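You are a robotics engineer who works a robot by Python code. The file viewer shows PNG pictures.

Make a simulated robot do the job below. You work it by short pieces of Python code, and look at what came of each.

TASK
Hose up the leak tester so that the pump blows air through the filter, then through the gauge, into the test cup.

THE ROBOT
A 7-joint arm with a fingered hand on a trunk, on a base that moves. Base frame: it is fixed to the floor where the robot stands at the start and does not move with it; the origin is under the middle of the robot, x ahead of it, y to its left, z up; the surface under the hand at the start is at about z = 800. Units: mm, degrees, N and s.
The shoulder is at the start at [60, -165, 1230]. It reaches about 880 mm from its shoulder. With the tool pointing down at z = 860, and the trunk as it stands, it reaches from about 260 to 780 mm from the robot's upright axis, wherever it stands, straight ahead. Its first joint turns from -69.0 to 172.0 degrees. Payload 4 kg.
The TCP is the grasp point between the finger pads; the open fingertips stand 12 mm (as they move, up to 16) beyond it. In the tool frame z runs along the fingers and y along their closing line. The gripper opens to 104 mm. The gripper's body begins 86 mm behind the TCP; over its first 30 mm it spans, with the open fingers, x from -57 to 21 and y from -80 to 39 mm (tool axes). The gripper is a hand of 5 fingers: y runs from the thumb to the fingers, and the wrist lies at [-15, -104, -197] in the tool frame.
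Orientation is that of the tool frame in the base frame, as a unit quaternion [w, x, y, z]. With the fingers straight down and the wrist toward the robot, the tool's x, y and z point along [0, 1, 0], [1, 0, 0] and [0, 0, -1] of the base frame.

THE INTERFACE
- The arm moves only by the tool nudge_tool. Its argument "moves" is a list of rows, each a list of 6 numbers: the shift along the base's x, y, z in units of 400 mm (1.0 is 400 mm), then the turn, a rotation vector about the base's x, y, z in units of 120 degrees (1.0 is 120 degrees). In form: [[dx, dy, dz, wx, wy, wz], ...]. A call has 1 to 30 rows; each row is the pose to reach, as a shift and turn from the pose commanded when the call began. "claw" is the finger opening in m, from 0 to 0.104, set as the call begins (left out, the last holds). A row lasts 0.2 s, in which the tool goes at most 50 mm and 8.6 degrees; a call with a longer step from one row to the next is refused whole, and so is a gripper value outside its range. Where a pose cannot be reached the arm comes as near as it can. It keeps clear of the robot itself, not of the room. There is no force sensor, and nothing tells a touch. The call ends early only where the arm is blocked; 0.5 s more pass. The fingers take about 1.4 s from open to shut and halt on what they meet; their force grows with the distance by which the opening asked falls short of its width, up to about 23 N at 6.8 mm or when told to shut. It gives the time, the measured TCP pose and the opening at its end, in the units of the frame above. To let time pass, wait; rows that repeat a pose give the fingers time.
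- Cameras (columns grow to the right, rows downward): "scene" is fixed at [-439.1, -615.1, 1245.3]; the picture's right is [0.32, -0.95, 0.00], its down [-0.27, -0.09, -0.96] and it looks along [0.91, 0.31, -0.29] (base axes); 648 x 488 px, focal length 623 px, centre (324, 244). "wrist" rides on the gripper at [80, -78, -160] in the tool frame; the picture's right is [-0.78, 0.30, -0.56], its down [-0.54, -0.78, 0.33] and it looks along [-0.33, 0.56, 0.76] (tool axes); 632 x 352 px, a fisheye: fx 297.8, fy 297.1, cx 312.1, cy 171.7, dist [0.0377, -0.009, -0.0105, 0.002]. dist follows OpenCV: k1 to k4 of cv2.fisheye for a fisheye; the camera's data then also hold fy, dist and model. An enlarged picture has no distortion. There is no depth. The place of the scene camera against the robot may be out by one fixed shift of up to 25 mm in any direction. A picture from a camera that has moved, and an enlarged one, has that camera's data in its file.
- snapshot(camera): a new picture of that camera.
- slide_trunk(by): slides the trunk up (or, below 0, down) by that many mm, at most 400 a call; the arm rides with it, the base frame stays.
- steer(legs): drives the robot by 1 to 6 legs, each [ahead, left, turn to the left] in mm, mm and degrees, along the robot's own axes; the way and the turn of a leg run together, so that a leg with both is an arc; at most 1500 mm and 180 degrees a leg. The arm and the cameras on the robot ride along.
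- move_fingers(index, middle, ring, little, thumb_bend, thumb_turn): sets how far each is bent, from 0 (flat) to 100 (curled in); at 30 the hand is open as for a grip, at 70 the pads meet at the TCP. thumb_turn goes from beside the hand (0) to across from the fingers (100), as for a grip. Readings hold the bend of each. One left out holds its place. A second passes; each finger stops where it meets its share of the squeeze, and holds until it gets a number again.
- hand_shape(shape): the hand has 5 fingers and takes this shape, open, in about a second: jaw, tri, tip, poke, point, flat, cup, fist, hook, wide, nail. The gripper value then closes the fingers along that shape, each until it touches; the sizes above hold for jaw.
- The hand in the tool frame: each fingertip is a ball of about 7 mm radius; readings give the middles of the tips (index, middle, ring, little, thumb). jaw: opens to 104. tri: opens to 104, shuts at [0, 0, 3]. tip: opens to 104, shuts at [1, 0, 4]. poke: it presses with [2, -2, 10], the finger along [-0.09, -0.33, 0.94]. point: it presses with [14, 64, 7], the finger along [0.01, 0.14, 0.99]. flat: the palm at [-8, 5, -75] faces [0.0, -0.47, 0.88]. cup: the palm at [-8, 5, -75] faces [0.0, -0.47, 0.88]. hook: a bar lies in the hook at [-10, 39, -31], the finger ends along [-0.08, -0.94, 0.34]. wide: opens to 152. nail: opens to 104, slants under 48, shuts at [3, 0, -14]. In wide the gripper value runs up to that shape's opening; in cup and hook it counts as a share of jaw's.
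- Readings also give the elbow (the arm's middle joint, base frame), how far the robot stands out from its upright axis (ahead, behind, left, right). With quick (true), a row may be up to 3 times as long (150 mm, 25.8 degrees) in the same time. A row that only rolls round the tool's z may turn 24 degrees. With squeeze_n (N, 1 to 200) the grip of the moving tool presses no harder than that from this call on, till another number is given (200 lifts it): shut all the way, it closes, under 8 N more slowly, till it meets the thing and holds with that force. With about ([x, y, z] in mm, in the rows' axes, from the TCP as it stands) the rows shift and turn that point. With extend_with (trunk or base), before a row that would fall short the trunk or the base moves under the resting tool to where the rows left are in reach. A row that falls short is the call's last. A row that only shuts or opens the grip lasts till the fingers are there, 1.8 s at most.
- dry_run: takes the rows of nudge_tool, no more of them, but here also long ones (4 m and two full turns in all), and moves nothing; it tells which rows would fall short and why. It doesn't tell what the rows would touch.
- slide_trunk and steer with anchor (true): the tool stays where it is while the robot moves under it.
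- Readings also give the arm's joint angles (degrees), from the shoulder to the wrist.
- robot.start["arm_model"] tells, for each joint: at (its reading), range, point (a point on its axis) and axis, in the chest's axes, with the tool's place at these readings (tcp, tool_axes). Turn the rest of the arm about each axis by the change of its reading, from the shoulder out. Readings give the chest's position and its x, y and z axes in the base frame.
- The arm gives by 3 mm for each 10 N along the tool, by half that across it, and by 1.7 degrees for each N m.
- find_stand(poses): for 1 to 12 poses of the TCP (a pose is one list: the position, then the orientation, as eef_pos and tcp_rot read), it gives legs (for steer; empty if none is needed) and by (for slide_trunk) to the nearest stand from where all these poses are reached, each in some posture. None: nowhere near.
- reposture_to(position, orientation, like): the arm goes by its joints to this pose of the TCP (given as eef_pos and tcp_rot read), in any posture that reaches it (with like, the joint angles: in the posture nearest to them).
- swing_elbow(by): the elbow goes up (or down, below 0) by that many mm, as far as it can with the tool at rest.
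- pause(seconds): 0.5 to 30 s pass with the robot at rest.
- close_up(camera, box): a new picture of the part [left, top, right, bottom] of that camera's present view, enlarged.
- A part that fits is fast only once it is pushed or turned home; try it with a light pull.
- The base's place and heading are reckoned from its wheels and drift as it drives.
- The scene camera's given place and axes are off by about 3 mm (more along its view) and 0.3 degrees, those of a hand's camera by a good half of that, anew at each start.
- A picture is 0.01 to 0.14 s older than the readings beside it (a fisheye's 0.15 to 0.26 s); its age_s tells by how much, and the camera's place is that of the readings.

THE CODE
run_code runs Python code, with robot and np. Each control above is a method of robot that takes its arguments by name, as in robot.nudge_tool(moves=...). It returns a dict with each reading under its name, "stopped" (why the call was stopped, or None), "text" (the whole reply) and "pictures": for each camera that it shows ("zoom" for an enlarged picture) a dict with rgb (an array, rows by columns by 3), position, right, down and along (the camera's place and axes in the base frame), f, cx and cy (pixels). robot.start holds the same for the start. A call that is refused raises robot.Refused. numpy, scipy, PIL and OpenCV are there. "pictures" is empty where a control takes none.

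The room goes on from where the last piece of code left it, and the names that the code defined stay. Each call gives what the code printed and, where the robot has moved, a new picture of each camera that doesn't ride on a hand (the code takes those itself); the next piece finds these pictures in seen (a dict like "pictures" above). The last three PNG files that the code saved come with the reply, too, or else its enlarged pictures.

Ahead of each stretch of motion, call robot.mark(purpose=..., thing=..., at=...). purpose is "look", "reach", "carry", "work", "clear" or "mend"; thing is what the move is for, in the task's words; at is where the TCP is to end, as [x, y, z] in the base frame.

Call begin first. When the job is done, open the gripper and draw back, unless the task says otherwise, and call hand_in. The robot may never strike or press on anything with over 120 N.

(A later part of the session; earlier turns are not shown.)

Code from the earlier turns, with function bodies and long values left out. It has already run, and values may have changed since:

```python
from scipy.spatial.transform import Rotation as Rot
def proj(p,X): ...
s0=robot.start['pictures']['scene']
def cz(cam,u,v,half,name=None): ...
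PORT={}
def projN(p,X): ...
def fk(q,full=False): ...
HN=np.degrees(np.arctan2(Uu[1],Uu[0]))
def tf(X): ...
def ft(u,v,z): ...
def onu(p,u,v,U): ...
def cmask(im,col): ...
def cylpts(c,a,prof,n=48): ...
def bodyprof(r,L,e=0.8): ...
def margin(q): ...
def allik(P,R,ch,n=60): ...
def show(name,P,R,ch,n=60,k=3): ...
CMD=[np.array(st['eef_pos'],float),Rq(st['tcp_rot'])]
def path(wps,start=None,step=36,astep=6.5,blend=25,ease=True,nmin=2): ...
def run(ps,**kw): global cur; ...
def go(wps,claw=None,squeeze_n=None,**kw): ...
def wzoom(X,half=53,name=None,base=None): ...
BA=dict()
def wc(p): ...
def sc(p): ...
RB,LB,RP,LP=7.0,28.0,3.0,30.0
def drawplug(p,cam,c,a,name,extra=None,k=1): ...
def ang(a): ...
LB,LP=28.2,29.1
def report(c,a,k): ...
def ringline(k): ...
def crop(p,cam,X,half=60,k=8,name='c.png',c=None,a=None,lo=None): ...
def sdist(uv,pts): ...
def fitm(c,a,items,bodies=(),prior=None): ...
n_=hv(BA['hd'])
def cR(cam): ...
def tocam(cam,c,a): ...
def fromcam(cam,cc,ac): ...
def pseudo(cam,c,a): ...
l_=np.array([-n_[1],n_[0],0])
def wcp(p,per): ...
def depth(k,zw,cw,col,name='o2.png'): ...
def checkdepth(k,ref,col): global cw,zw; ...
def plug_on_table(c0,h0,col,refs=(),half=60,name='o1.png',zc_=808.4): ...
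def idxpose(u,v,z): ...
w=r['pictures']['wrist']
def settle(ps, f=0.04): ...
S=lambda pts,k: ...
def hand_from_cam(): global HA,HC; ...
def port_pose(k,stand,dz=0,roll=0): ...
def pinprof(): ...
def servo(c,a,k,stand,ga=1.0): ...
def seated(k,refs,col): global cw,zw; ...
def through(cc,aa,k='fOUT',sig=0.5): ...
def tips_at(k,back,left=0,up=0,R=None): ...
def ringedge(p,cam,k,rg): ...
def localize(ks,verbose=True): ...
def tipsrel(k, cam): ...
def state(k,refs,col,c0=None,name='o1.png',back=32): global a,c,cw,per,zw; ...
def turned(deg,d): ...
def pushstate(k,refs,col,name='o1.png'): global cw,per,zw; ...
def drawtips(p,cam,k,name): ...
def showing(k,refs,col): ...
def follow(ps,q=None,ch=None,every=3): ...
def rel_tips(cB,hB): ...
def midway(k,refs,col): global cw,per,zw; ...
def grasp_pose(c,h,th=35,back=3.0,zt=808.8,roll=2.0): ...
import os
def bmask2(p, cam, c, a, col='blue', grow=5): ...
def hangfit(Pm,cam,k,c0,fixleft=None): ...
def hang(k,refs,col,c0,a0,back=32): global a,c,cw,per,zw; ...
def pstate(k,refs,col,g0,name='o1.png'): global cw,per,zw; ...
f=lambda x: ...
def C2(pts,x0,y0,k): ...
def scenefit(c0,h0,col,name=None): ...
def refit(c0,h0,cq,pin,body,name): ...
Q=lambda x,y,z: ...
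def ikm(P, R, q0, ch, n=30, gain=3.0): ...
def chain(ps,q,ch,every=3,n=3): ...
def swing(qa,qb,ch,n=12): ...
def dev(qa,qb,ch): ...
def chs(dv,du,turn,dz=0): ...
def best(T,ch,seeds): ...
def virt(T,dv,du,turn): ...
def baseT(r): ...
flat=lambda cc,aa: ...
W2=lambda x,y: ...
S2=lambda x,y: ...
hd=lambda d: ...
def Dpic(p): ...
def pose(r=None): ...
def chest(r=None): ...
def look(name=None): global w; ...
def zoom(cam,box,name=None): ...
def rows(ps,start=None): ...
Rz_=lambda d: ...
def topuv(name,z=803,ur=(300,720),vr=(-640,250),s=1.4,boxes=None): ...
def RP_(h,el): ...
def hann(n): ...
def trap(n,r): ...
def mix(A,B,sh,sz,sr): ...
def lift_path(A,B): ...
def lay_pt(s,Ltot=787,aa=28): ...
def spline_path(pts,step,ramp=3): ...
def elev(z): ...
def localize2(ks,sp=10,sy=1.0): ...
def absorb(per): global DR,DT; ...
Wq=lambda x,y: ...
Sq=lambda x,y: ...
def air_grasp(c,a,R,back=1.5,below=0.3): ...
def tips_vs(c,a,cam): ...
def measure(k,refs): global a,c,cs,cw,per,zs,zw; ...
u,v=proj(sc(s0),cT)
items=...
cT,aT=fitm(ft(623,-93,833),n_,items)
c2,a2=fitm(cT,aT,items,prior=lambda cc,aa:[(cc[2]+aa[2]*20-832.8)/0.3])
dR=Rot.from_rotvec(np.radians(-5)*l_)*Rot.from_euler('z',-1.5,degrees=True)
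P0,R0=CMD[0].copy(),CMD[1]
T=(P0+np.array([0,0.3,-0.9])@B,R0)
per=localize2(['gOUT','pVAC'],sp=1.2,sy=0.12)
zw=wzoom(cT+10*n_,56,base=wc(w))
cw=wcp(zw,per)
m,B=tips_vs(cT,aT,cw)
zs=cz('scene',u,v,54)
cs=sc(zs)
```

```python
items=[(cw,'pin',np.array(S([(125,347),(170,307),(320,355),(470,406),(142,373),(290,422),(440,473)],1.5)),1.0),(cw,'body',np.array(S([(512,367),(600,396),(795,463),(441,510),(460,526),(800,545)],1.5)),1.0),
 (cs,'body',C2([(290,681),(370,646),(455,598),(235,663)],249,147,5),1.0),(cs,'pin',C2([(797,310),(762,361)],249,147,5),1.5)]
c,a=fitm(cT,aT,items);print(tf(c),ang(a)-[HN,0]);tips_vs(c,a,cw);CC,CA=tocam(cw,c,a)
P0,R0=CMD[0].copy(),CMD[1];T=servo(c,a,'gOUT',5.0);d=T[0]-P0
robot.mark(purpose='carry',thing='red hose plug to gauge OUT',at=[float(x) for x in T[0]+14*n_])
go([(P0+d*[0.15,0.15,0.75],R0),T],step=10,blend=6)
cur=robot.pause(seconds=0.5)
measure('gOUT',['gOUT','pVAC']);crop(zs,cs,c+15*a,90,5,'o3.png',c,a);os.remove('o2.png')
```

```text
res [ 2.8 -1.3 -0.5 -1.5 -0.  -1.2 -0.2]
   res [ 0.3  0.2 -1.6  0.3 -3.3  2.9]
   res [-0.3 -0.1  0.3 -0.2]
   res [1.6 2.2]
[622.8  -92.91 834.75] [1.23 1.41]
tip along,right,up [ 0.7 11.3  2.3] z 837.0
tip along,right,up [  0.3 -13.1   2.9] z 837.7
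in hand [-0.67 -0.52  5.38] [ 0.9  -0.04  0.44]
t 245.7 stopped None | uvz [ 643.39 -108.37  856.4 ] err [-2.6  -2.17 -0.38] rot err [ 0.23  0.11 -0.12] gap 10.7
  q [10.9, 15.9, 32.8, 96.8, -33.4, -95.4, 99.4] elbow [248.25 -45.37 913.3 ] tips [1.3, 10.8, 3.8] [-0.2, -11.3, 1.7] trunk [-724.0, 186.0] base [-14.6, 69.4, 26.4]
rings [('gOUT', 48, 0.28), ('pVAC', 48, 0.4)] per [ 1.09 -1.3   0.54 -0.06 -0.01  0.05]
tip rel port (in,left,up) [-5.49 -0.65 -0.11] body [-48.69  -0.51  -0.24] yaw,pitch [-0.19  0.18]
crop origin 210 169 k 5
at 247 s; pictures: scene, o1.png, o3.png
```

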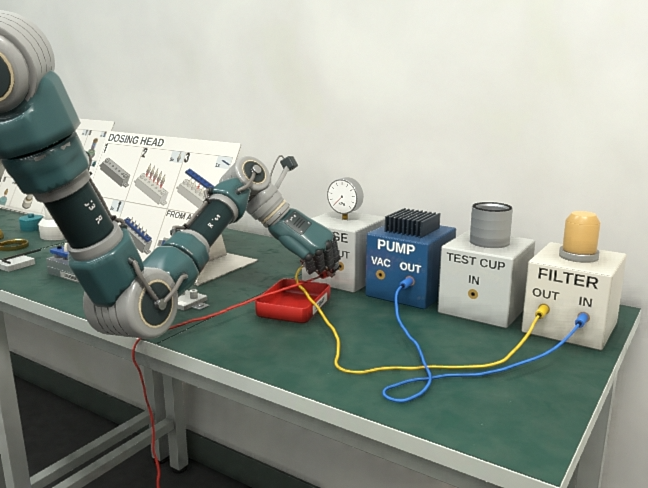

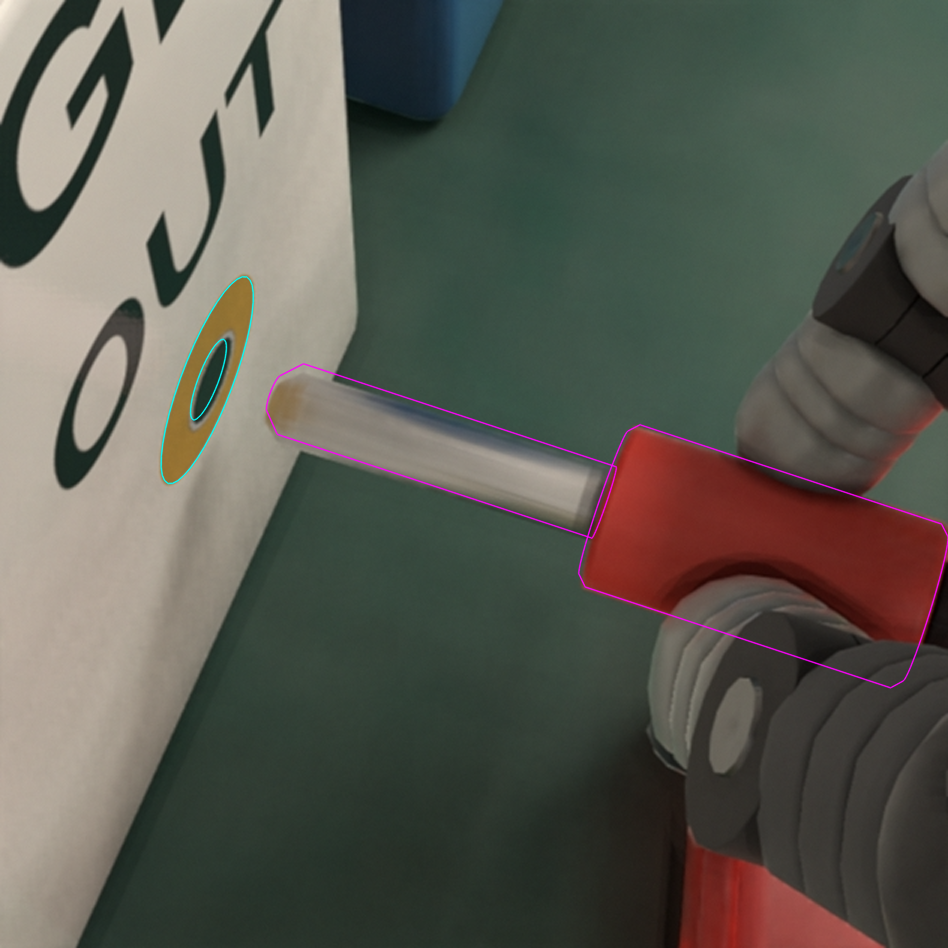

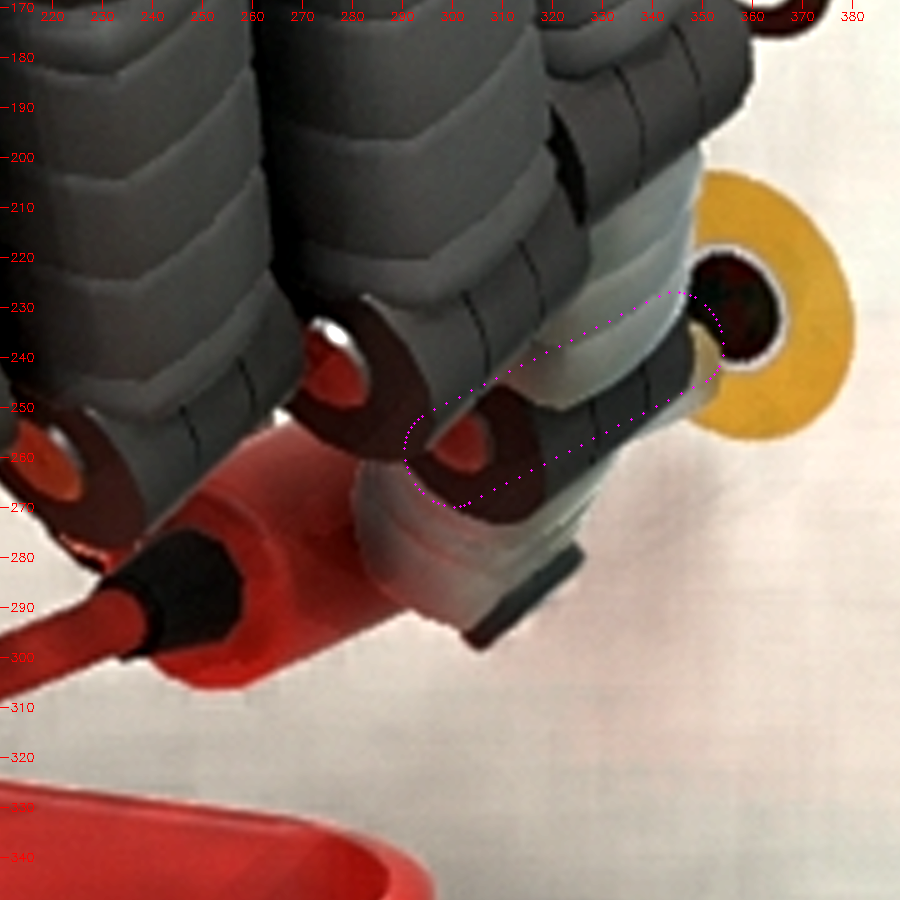

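```python
items=[(cw,'pin',np.array(S([(266,412),(335,378),(470,420),(610,464),(300,451),(450,496),(585,537)],1.5)),1.0),(cw,'body',np.array(S([(650,429),(735,455),(930,518),(583,570),(600,591),(660,611)],1.5)),1.0),
 (cs,'body',C2([(225,689),(310,660),(400,616),(165,670)],210,169,5),1.0),(cs,'pin',C2([(722,365),(700,405),(640,438)],210,169,5),1.0)]
c,a=fitm(c,a,items);t_=report(c,a,'gOUT');tips_vs(c,a,cw);CC,CA=tocam(cw,c,a)
if np.abs(t_[1:]).max()<2.6 and np.abs(ang(a)-[BA['hd'],0]).max()<3:
    P0,R0=CMD[0].copy(),CMD[1];T=servo(c,a,'gOUT',3.0,ga=0.8)
    run([(P0+(T[0]-P0)*0.6,T[1]),T]+[(T[0]+d*n_,T[1]) for d in(2.5,5.5,7.5,8)])
    cur=robot.pause(seconds=0.5)
    measure('gOUT',['gOUT','pVAC']);crop(zs,cs,c+15*a,90,5,'o3.png',c,a);os.remove('o2.png')
```

```text
res [1.9 1.3 1.2 1.  2.2 0.8 0.2]
   res [-0.2  0.1 -1.4 -2.1 -0.7 -0. ]
   res [-0.7  0.2  0.  -0.3]
   res [0.5 0.2 1. ]
tip rel port (in,left,up) [-5.54 -0.62 -1.5 ] body [-48.73  -0.71  -0.42] yaw,pitch [ 0.12 -1.43]
tip along,right,up [ 0.4 10.6  2.2] z 853.1
tip along,right,up [ -1.  -11.6   3.3] z 854.6
in hand [-0.43  0.26  5.31] [ 0.89 -0.04  0.46]
t 250.3 stopped None | uvz [ 653.1  -107.48  855.8 ] err [-3.33 -1.96 -1.58] rot err [0.03 0.34 0.01] gap 11.2
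  q [11.8, 16.2, 32.5, 95.2, -33.9, -94.0, 100.3] elbow [252.83 -41.64 915.  ] tips [1.3, 10.8, 3.8] [-0.2, -11.3, 1.7] trunk [-724.0, 186.0] base [-14.6, 69.4, 26.4]
rings [('gOUT', 43, 0.24), ('pVAC', 48, 0.39)] per [ 0.77  0.53  0.56 -0.04 -0.02  0.04]
tip rel port (in,left,up) [ 3.57  0.6  -0.33] body [-39.63   0.54   0.03] yaw,pitch [ 0.07 -0.47]
crop origin 211 169 k 5
at 252 s; pictures: scene, o1.png, o3.png
```

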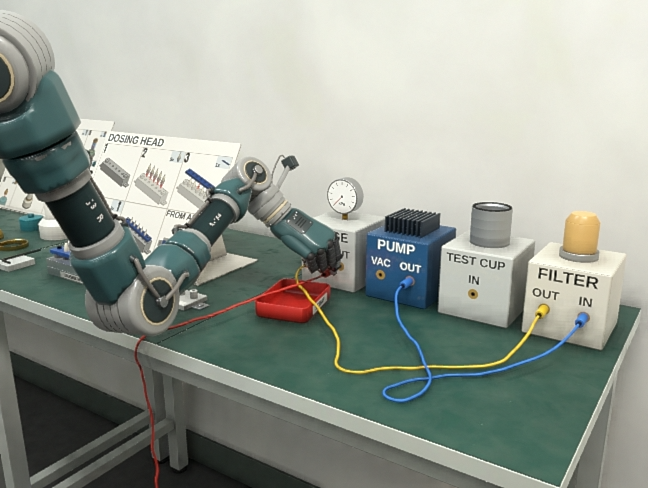

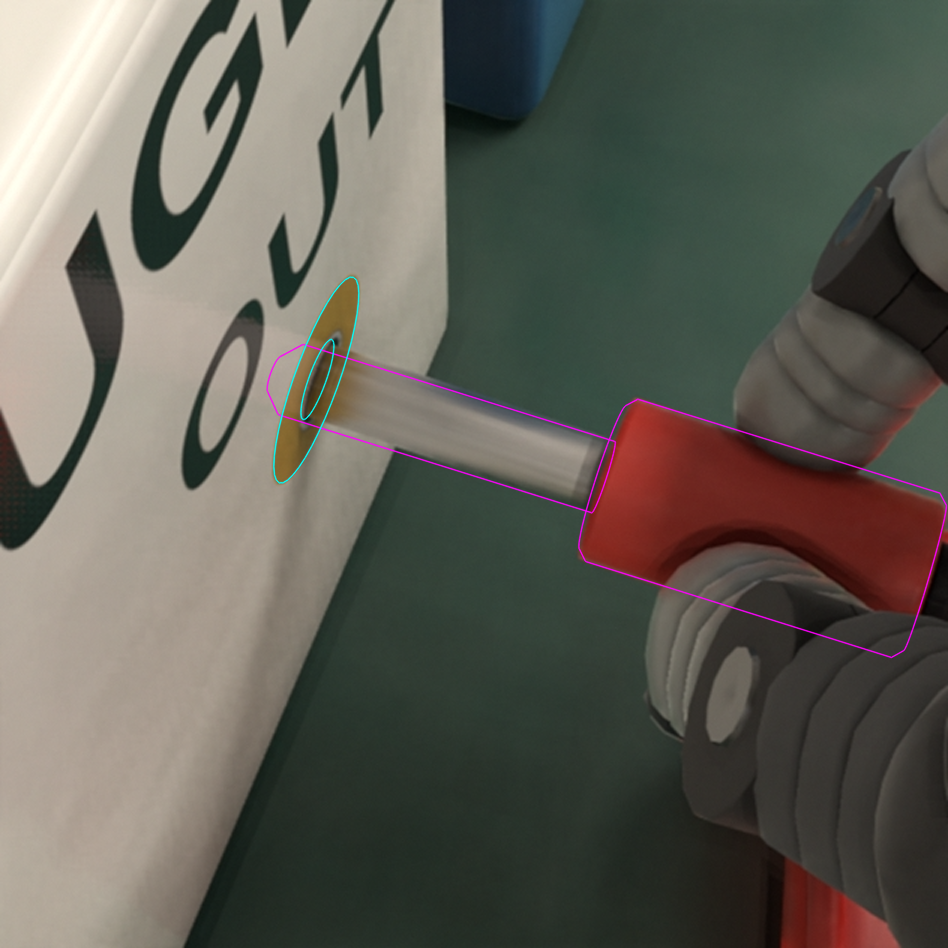

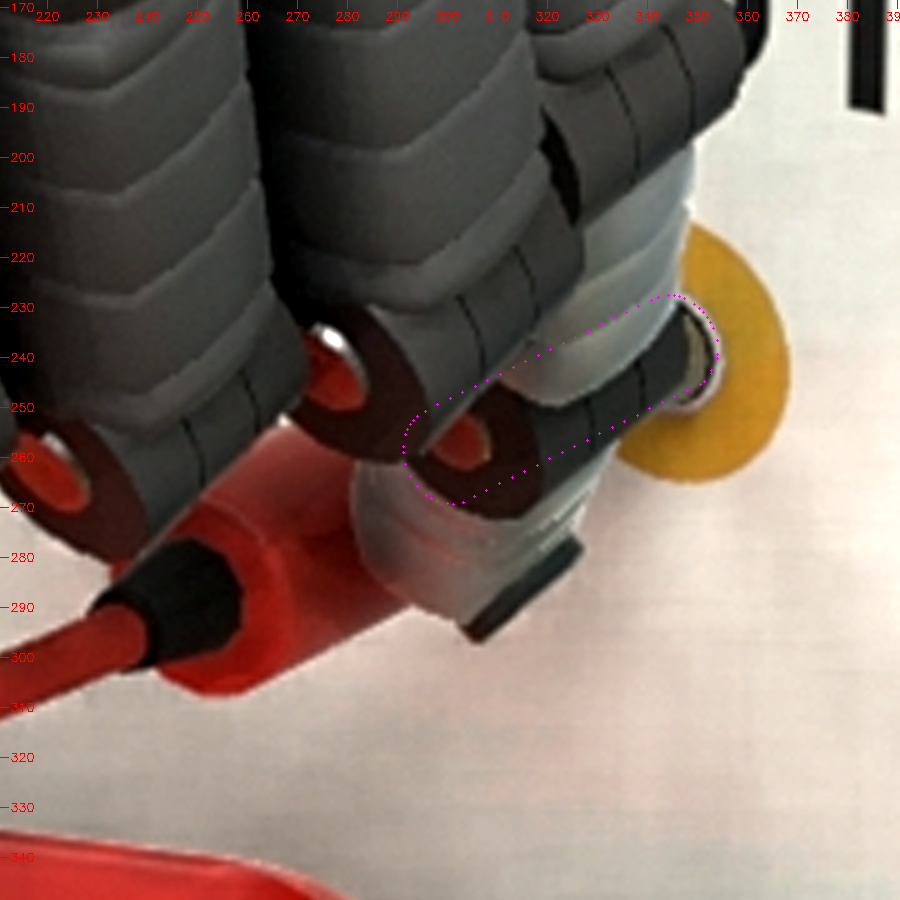

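```python
P0,R0=CMD[0].copy(),CMD[1]
run([(P0+d*n_+[0,0,z],R0) for d,z in((2,0.7),(4.5,1.0),(6.8,1.0),(7.8,1.0))])
cur=robot.pause(seconds=0.5)
measure('gOUT',['gOUT','pVAC']);crop(zs,cs,c+5*a,90,5,'o3.png',c,a);os.remove('o2.png');tipsrel('gOUT',cw)
```

```text
t 253.1 stopped None | uvz [ 661.02 -106.87  858.2 ] err [-3.21 -1.35 -0.18] rot err [0.03 0.34 0.01] gap 11.0
  q [12.9, 16.9, 32.5, 93.7, -33.8, -93.7, 100.2] elbow [259.29 -42.17 918.5 ] tips [1.3, 10.8, 3.8] [-1.0, -11.0, 1.8] trunk [-724.0, 186.0] base [-14.6, 69.4, 26.4]
rings [] per [ 0. -0. -0.  0.  0. -0.]
tip rel port (in,left,up) [9.21 0.92 1.  ] body [-33.99   0.9    1.39] yaw,pitch [ 0.03 -0.51]
crop origin 194 177 k 5
tips (in,left,up) [-33.18  -9.92   3.48] [-35.12  12.97   3.18]
at 254 s; pictures: scene, o1.png, o3.png
```

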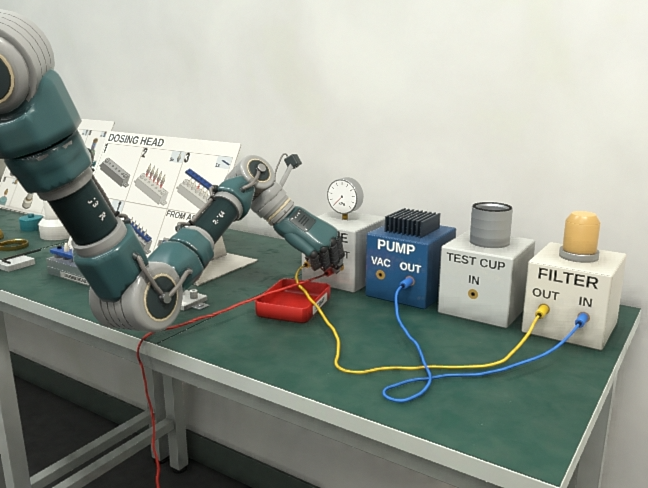

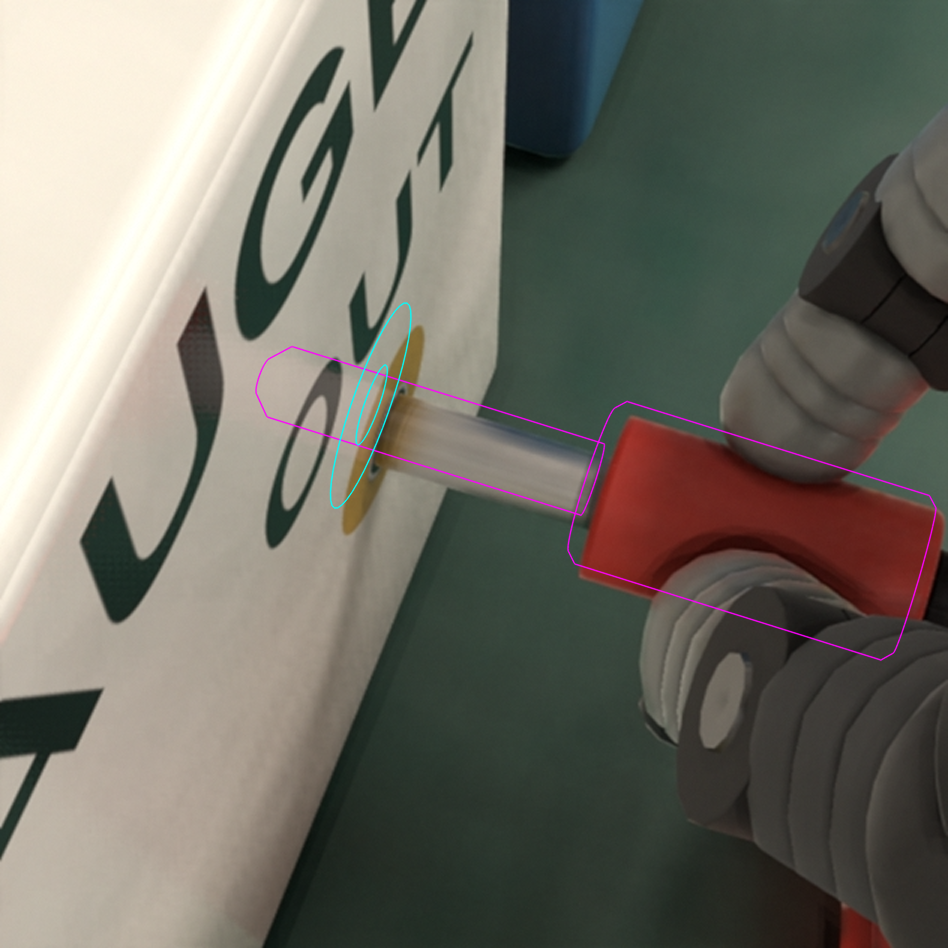

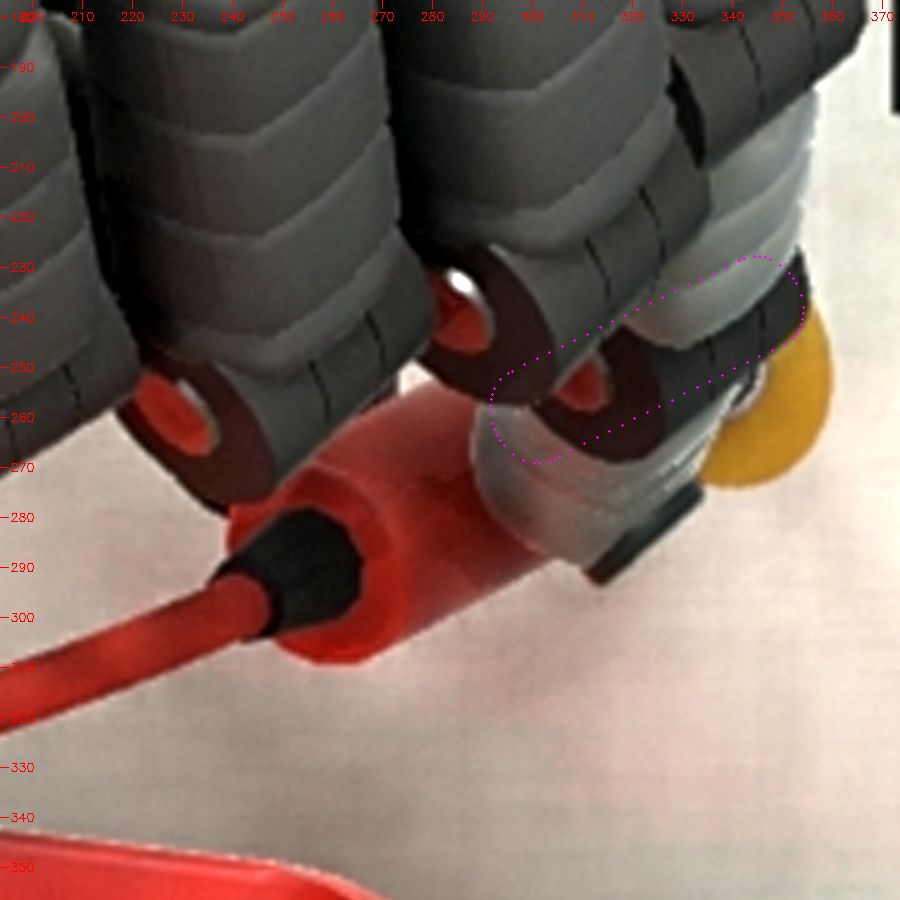

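```python
P0,R0=CMD[0].copy(),CMD[1]
run([(P0+d*n_+[0,0,z],R0) for d,z in((1.5,-0.3),(3.0,-0.5))])
P0=CMD[0].copy();ERR=ft(-2.2,-0.8,-0.8)
T=tips_at('gOUT',54.5,0.5,-2.5)
robot.mark(purpose='reach',thing='rear of the red hose plug at gauge OUT',at=[float(x) for x in T[0]])
run([(P0-0.5*n_,R0),(P0-1.5*n_,R0)]+path([T],start=(P0-1.5*n_,R0),step=8,astep=4),claw=0.025,squeeze_n=200)
cur=robot.pause(seconds=0.5)
look();per=localize2(['gOUT','pVAC'],sp=1.5,sy=0.12);zw=wzoom(PORT['gOUT']-32*n_,60,base=wc(w));cw=wcp(zw,per);tipsrel('gOUT',cw)
c=PORT['gOUT']-32.5*n_+[0,0,-1];a=(PORT['gOUT']+4*n_-c);a/=np.linalg.norm(a)
drawplug(zw,cw,c,a,'o1.png',k=1.5,extra=ringline('gOUT'))
u,v=proj(sc(s0),c);zs=cz('scene',u,v,54);cs=sc(zs);drawplug(zs,cs,c,a,'o2.png',k=1.5,extra=ringline('gOUT'))
```

```text
t 254.9 stopped None | uvz [ 663.25 -107.81  856.9 ] err [-3.98 -2.29 -0.98] rot err [0.03 0.34 0.01] gap 8.6
  q [13.3, 17.2, 32.4, 92.8, -33.8, -93.3, 100.3] elbow [264.1  -43.45 921.2 ] tips [1.3, 9.3, 2.8] [-0.9, -10.8, 1.9] trunk [-724.0, 186.0] base [-14.6, 69.4, 26.4]
t 257.8 stopped None | uvz [ 636.93 -107.13  850.  ] err [-3.17 -0.3  -2.21] rot err [-0.18  0.27 -0.04] gap 26.6
  q [4.4, 12.9, 32.7, 101.6, -34.0, -86.3, 105.6] elbow [207.9  -57.05 903.2 ] tips [-0.1, 20.4, 4.3] [0.3, -20.5, 3.0] trunk [-724.0, 186.0] base [-14.6, 69.4, 26.4]
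rings [('gOUT', 43, 0.3), ('pVAC', 48, 0.34)] per [-0.88 -0.59  0.72 -0.05  0.   -0.05]
tips (in,left,up) [-55.2  -21.61  -4.27] [-55.56  19.29  -3.18]
at 258 s; pictures: scene, o1.png, o2.png
```

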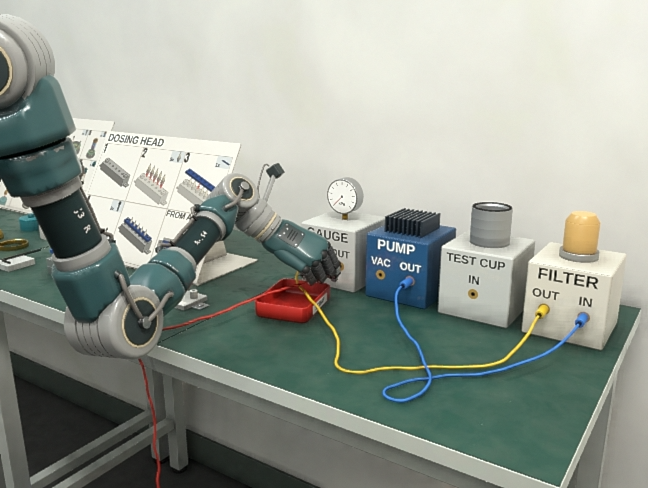

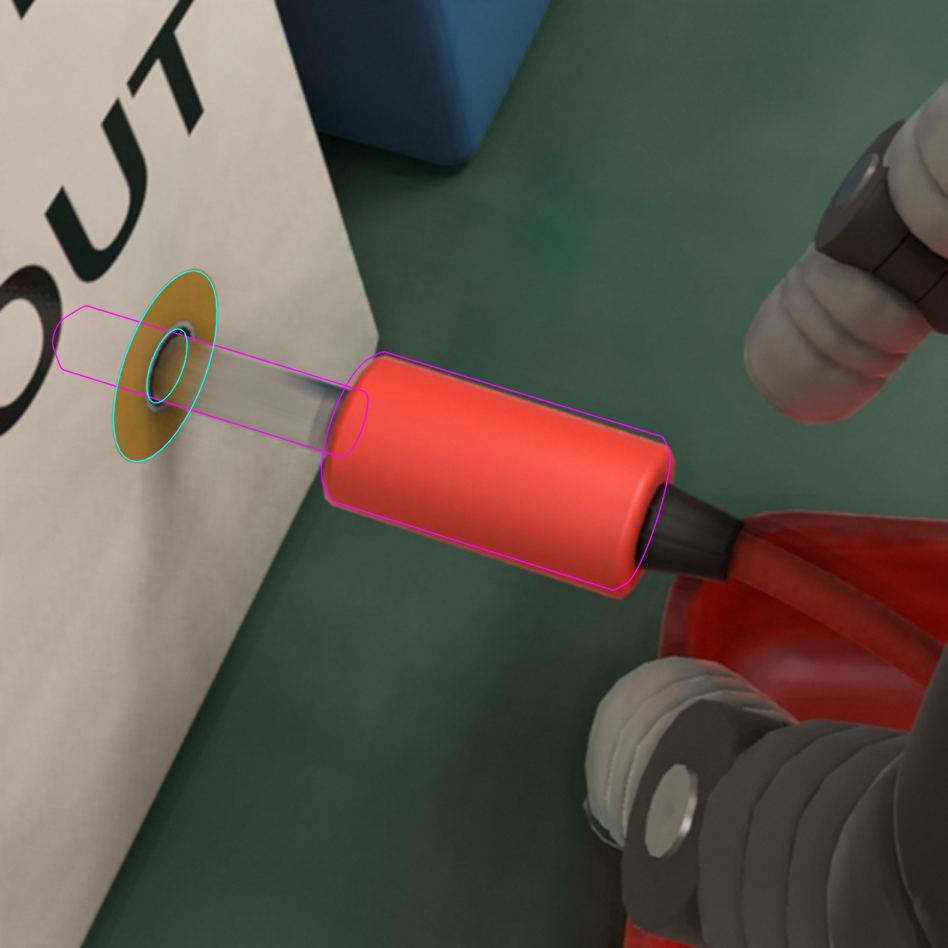

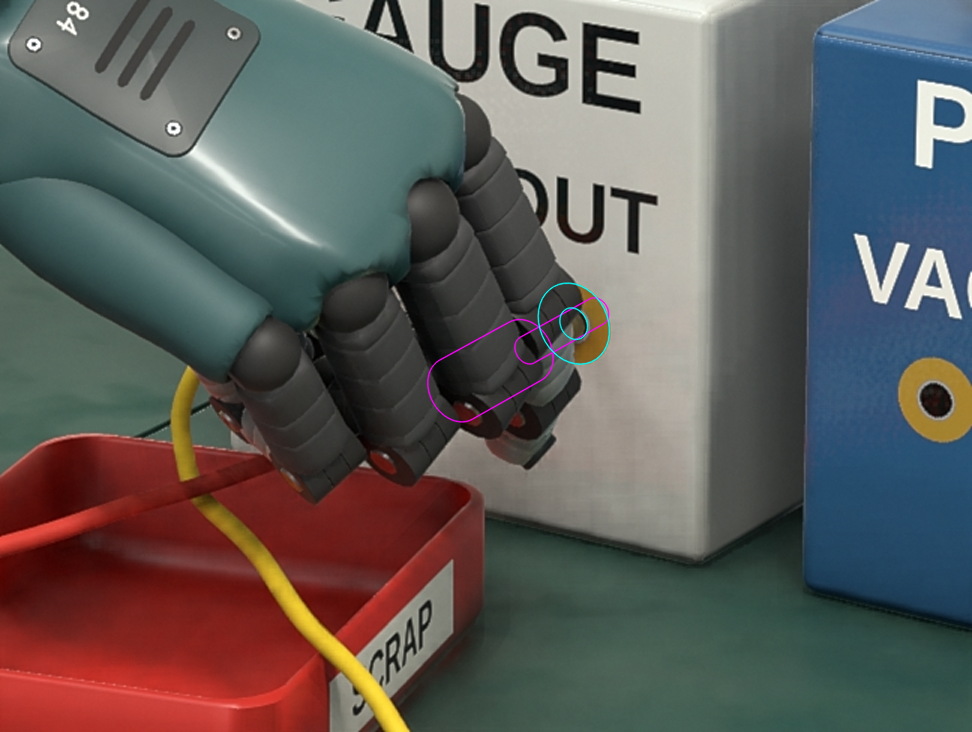

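```python
P0,R0=CMD[0].copy(),CMD[1]
T=(P0+1.3*n_+1.5*l_+[0,0,1.3],R0)
run([T]*4,claw=0.0,squeeze_n=9)
cur=robot.pause(seconds=0.5)
def pstate(k,refs,col,g0,name='o1.png'):
    global zw,cw,per
    from scipy.optimize import brentq
    look();per=localize2(refs,sp=1.5,sy=0.12);zw=wzoom(PORT[k]-24*n_,53,base=wc(w));cw=wcp(zw,per);tipsrel(k,cw)
    Pm=bmask2(zw,cw,PORT[k]-(g0+LB/2)*n_,n_,col,grow=3);t=proj(cw,PORT[k])-proj(cw,PORT[k]-20*n_);t/=np.linalg.norm(t)
    g=brentq(lambda s_:(projN(cw,cylpts(PORT[k]-(s_+LB/2)*n_,n_,bodyprof(RB,LB)))@t).max()-(Pm@t).max()-0.3,-15,40)
    print('pin showing',round(g,2));drawplug(zw,cw,PORT[k]-(g+LB/2)*n_,n_,name,k=1.5,extra=ringline(k));return g
g=pstate('gOUT',['gOUT','pVAC'],'red',18)
```

```text
t 259.5 stopped None | uvz [ 638.15 -107.42  850.6 ] err [-3.26 -2.08 -2.91] rot err [-0.18  0.27 -0.04] gap 0.1
  q [4.6, 12.9, 32.6, 101.6, -34.1, -86.5, 105.4] elbow [210.69 -56.29 904.6 ] tips [1.3, 8.4, 4.9] [0.1, -11.4, 3.9] trunk [-724.0, 186.0] base [-14.6, 69.4, 26.4]
rings [('gOUT', 43, 0.18), ('pVAC', 48, 0.52)] per [ 2.31 -0.28  0.42 -0.09 -0.05  0.17]
tips (in,left,up) [-51.08  -7.5   -0.45] [-53.37   9.29  -0.88]
pin showing 19.24
at 260 s; pictures: scene, o1.png
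```

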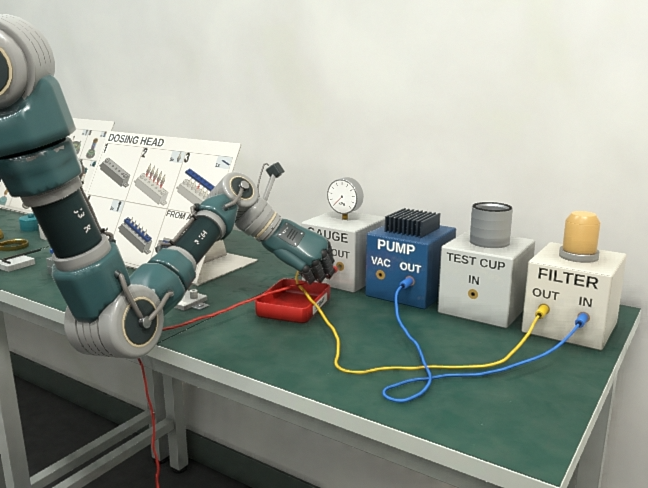

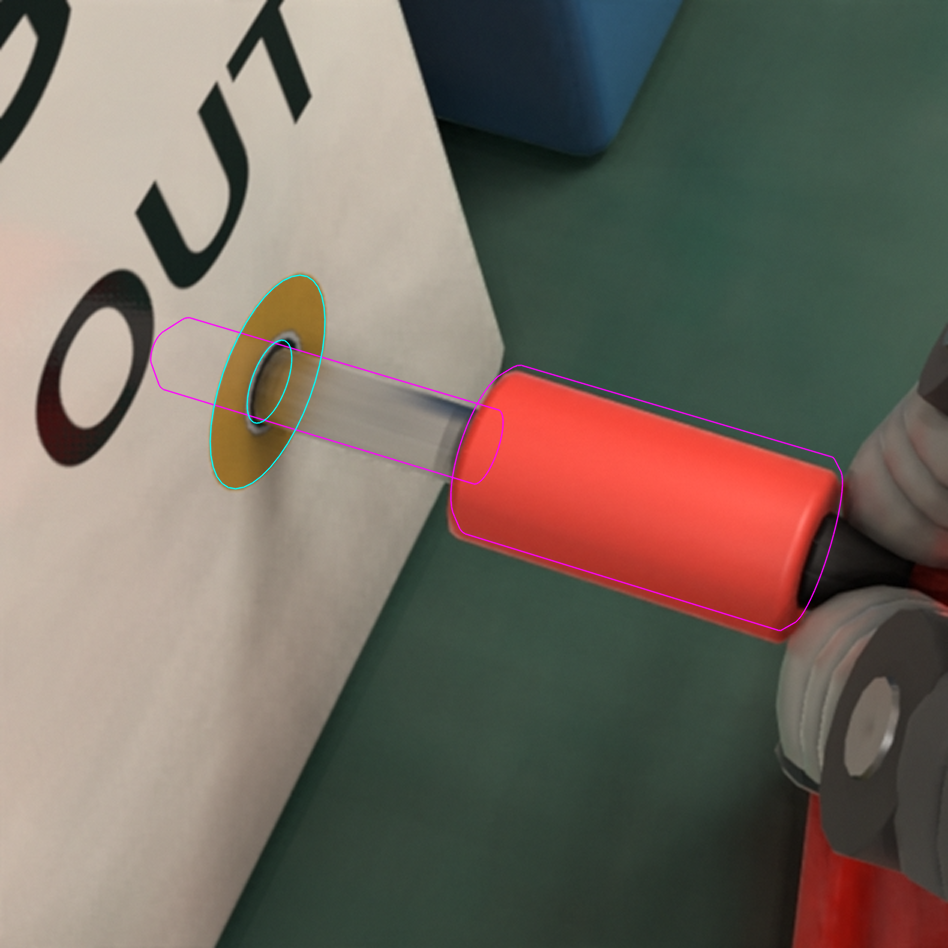

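```python
P0,R0=CMD[0].copy(),CMD[1]
robot.mark(purpose='work',thing='push the red hose plug home in gauge OUT',at=[float(x) for x in P0+22*n_+[0,0,2]])
run([(P0+d*n_+y*l_+[0,0,z],R0) for d,y,z in((1.0,-0.4,1.2),(4,-0.7,2.0),(7,-0.7,2.3),(10,-0.7,2.4),(11,-0.7,2.4))])
cur=robot.pause(seconds=0.5)
g=pstate('gOUT',['gOUT','pVAC'],'red',12)
```

```text
t 261.4 stopped None | uvz [ 646.02 -107.75  853.5 ] err [-6.39 -1.71 -2.41] rot err [-0.22  0.5  -0.19] gap 0.1
  q [6.2, 13.8, 32.5, 99.7, -34.2, -86.6, 105.2] elbow [219.68 -53.12 901.3 ] tips [2.9, 6.0, 4.7] [-1.2, -9.0, 3.0] trunk [-724.0, 186.0] base [-14.7, 69.4, 26.4]
rings [('gOUT', 43, 0.24), ('pVAC', 48, 0.44)] per [ 1.75 -1.14  0.75 -0.09 -0.04  0.08]
tips (in,left,up) [-42.29  -6.91   1.07] [-46.6    8.09   0.03]
pin showing 11.09
at 262 s; pictures: scene, o1.png
```

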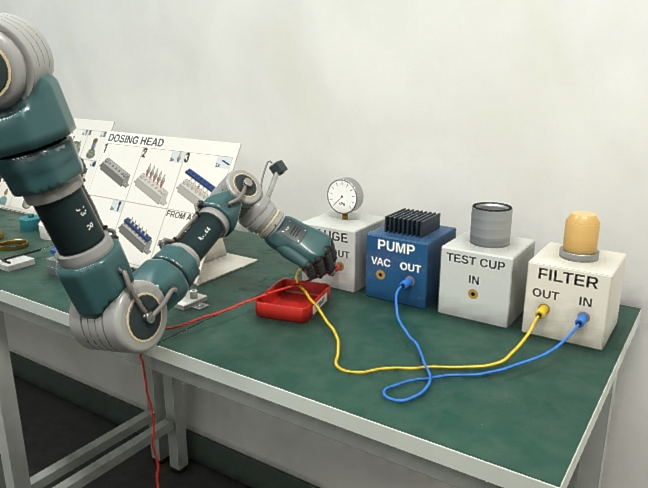

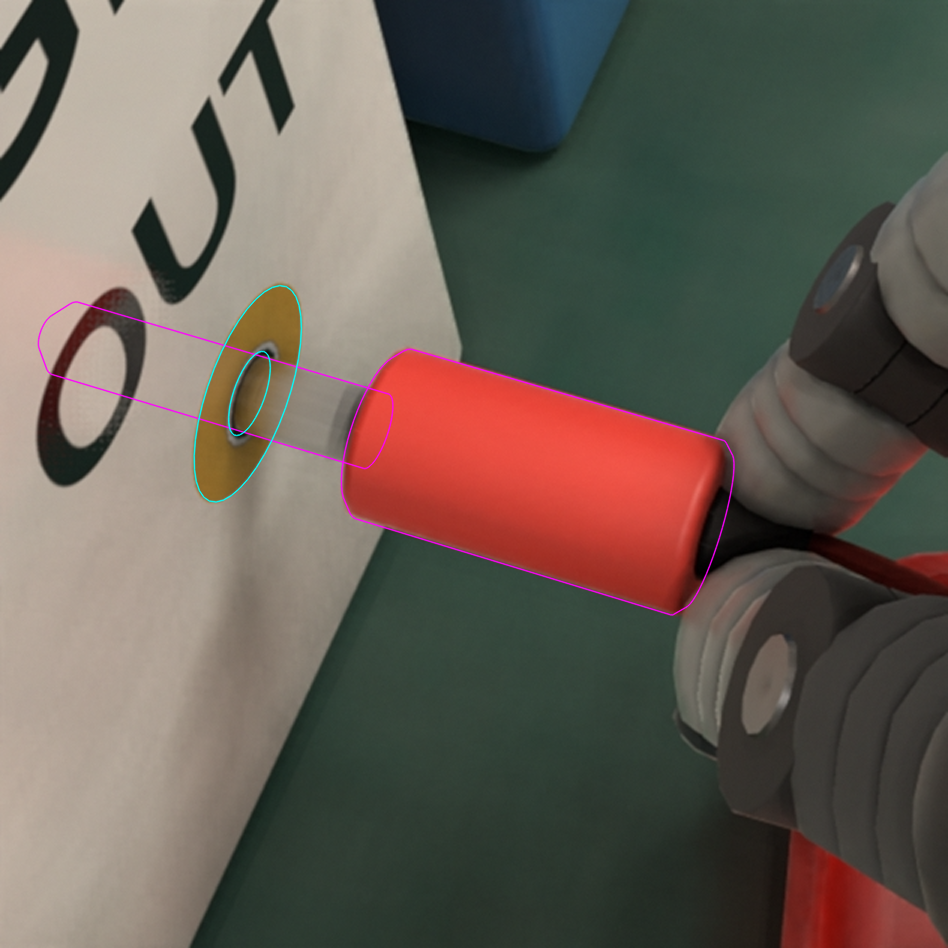

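```python
P0,R0=CMD[0].copy(),CMD[1]
run([(P0+d*n_+y*l_+[0,0,z],R0) for d,y,z in((2,0.1,0),(5.5,0.3,0.1),(9,0.4,0.3),(12.5,0.5,0.6),(15.3,0.6,1.1),(16.7,0.7,1.6))])
cur=robot.pause(seconds=0.5)
g=pstate('gOUT',['gOUT','pVAC'],'red',1.5)
```

```text
t 263.3 stopped None | uvz [ 659.09 -107.4   855.9 ] err [-10.02  -2.04  -1.61] rot err [-0.08  0.48 -0.26] gap 0.1
  q [8.4, 15.1, 32.5, 96.5, -34.1, -85.9, 105.1] elbow [235.45 -52.06 908.7 ] tips [3.2, 5.5, 3.9] [-3.5, -8.8, 2.7] trunk [-724.0, 186.0] base [-14.7, 69.4, 26.4]
rings [] per [-0. -0.  0.  0.  0.  0.]
tips (in,left,up) [-31.7   -5.67   1.01] [-37.34   8.87  -0.52]
pin showing 2.12
at 264 s; pictures: scene, o1.png
```

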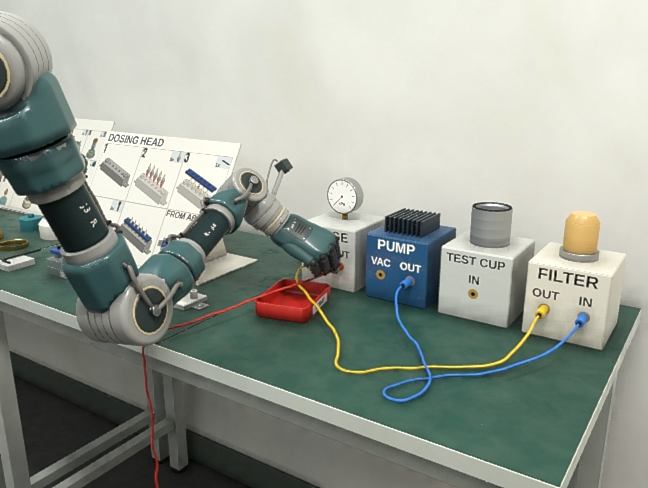

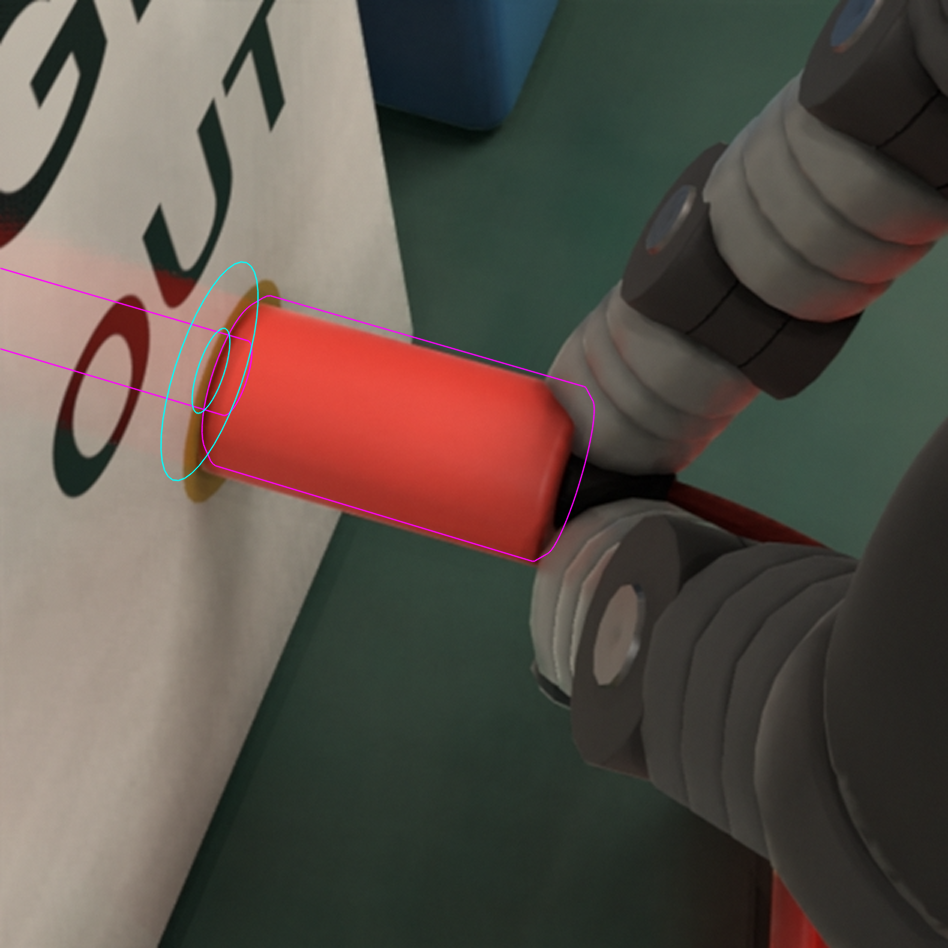

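```python
z=zoom('scene',[90,330,300,488]);cz_=sc(z);m=cmask(z['rgb'],'red')
for row in(150,220,290,360,430,485):
    xs=np.nonzero(m[row,:330])[0]
    if len(xs): print(row,[np.round(tf(onu(cz_,xs.mean(),row,U))) for U in(315,325)])
ch=chest();print('shoulder',tf(ch[0]+ch[1]@fk(np.array(cur['joint angles']),True)[2][1]),'axis',tf(ch[0]))
def RH(az,el=-90):
    # plug pitched by el (down: -90); the approach direction has azimuth az in the table frame
    return RP_(az,el)
def clear(q,ch):
    p,r,pts,_=fk(q,True);W=lambda x:tf(ch[0]+ch[1]@x);sh,el,wr,tc=W(pts[1]),W(pts[3]),W(pts[5]),W(p)
    balls=[(el,80),(wr,58),(W(p+r@[80,-78,-160]),38),(W(p+r@[-15,-35,-105]),50),(W(p+r@[-20,10,-55]),45),(tc,14),(W(p+r@[35,0,30]),5)]
    balls+=[(el+(wr-el)*t,52) for t in(0.25,0.5,0.75)]+[(sh+(el-sh)*t,65) for t in(0.5,0.75)]
    def dt(x):
        du=335-x[0];dz=max(x[2]-801.4,705-x[2]);return np.hypot(max(du,0),max(dz,0))+min(max(du,dz),0)
    ax=tf(ch[0]);dc=lambda x:np.hypot(x[0]-ax[0],x[1]-ax[1])-95
    return min(dt(x)-r_ for x,r_ in balls),min(dc(x)-r_ for x,r_ in balls[:10])
def chain2(ps,q,ch,every=3,n=1):
    out=[]
    for i,(P,R) in enumerate(ps):
        q,e=ikm(P,R,q,ch,n,1.5);pts=fk(q,True)[2];cl=clear(q,ch);out.append((margin(q).min(),e,*cl))
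        if every and (i%every==0 or i==len(ps)-1): print(i,np.round(q).astype(int),'m',round(margin(q).min()),'e',round(e,3),'tcp',np.round(tf(P)),'elbow',np.round(tf(ch[0]+ch[1]@pts[3])),'wrist',np.round(tf(ch[0]+ch[1]@pts[5])),'clr',np.round(cl))
    return q,np.array(out)
for az in(20,45,70,90): show(az,ft(318,15,448),RH(az),ch,n=30,k=3)
```

```text
150 [array([315.,  18., 748.]), array([325.,  31., 739.])]
220 [array([315.,  14., 708.]), array([325.,  26., 699.])]
290 [array([315.,  12., 667.]), array([325.,  24., 658.])]
360 [array([315.,  17., 623.]), array([325.,  29., 612.])]
430 [array([315.,  12., 581.]), array([325.,  25., 569.])]
485 [array([315.,  16., 544.]), array([325.,  28., 532.])]
shoulder [ 119.27  -18.76 1229.31] axis [ -31.07   63.77 1229.  ]
20 0
45 0
70 0
90 0
at 264 s; pictures: 874_zoom.png
```

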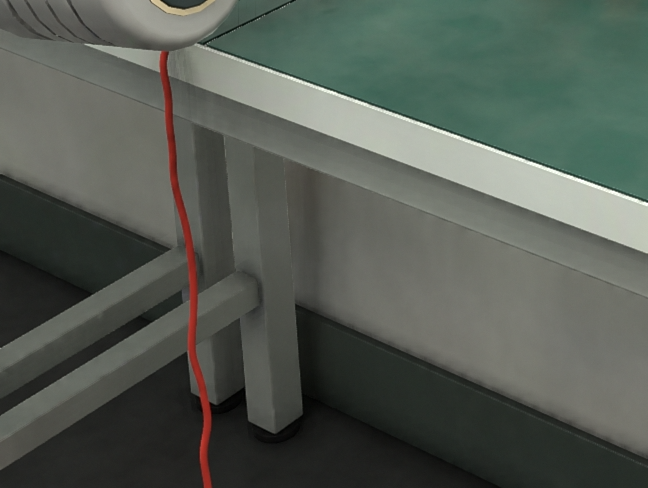

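```python
HP=ft(318,16,448)
for dz in(0,-250):
  for app in(-60,-30,0,30,60,90,120):
    R=RP_(app+180,-90);chh=(ch[0]+[0,0,dz],ch[1]);s=allik(HP,R,chh,24)
    s=[q for q in s if q[5]<0];s=[ikm(HP,R,q,chh,n=8)[0] for q in s[:6]];s.sort(key=lambda q:-min(margin(q).min(),min(clear(q,chh))/2))
    print(dz,app,'wrist',np.round(tf(HP+R.apply([-15,-104,-197]))),[(np.round(q).astype(int).tolist(),np.round(clear(q,chh)).tolist()) for q in s[:2]])
```

```text
0 -60 wrist [152.  96. 573.] []
0 -30 wrist [134.   2. 573.] [([-2, 9, -69, 21, -75, -63, 99], [134.0, 23.0]), ([-2, 9, -69, 21, -76, -63, 99], [134.0, 22.0])]
0 0 wrist [165. -88. 573.] [([-2, 11, -70, 8, -113, -63, 117], [129.0, 37.0]), ([-2, 11, -69, 8, -113, -63, 117], [129.0, 37.0])]
0 30 wrist [ 238. -150.  573.] []
0 60 wrist [ 332. -168.  573.] []
0 90 wrist [ 422. -137.  573.] []
0 120 wrist [484. -64. 573.] []
-250 -60 wrist [152.  96. 573.] [([-22, 29, -43, 107, -53, -96, 47], [107.0, 32.0]), ([-15, 35, -52, 107, -47, -102, 52], [63.0, 32.0])]
-250 -30 wrist [134.   2. 573.] [([-27, 45, -51, 111, -62, -78, 50], [60.0, 23.0]), ([-27, 45, -51, 111, -62, -78, 50], [60.0, 23.0])]
-250 0 wrist [165. -88. 573.] [([-48, -15, 28, 109, 95, -32, -168], [157.0, 17.0]), ([156, 119, 118, 109, -78, -61, 61], [-8.0, 80.0])]
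-250 30 wrist [ 238. -150.  573.] [([-56, 34, 3, 103, 149, -26, 159], [104.0, 176.0]), ([-56, 34, 3, 103, 149, -26, 159], [104.0, 176.0])]
-250 60 wrist [ 332. -168.  573.] [([165, 105, 119, 93, -161, -41, 120], [-43.0, 191.0]), ([17, 76, -100, 93, -145, -45, 109], [-60.0, 191.0])]
-250 90 wrist [ 422. -137.  573.] [([163, 112, 140, 83, 145, -61, 152], [-55.0, 209.0]), ([165, 111, 139, 83, 146, -61, 152], [-56.0, 209.0])]
-250 120 wrist [484. -64. 573.] [([-9, 51, -19, 75, 103, -98, 159], [-46.0, 226.0]), ([59, 6, 134, 75, -102, -99, 81], [-87.0, 225.0])]
at 264 s; pictures: none, as the robot has not moved
```

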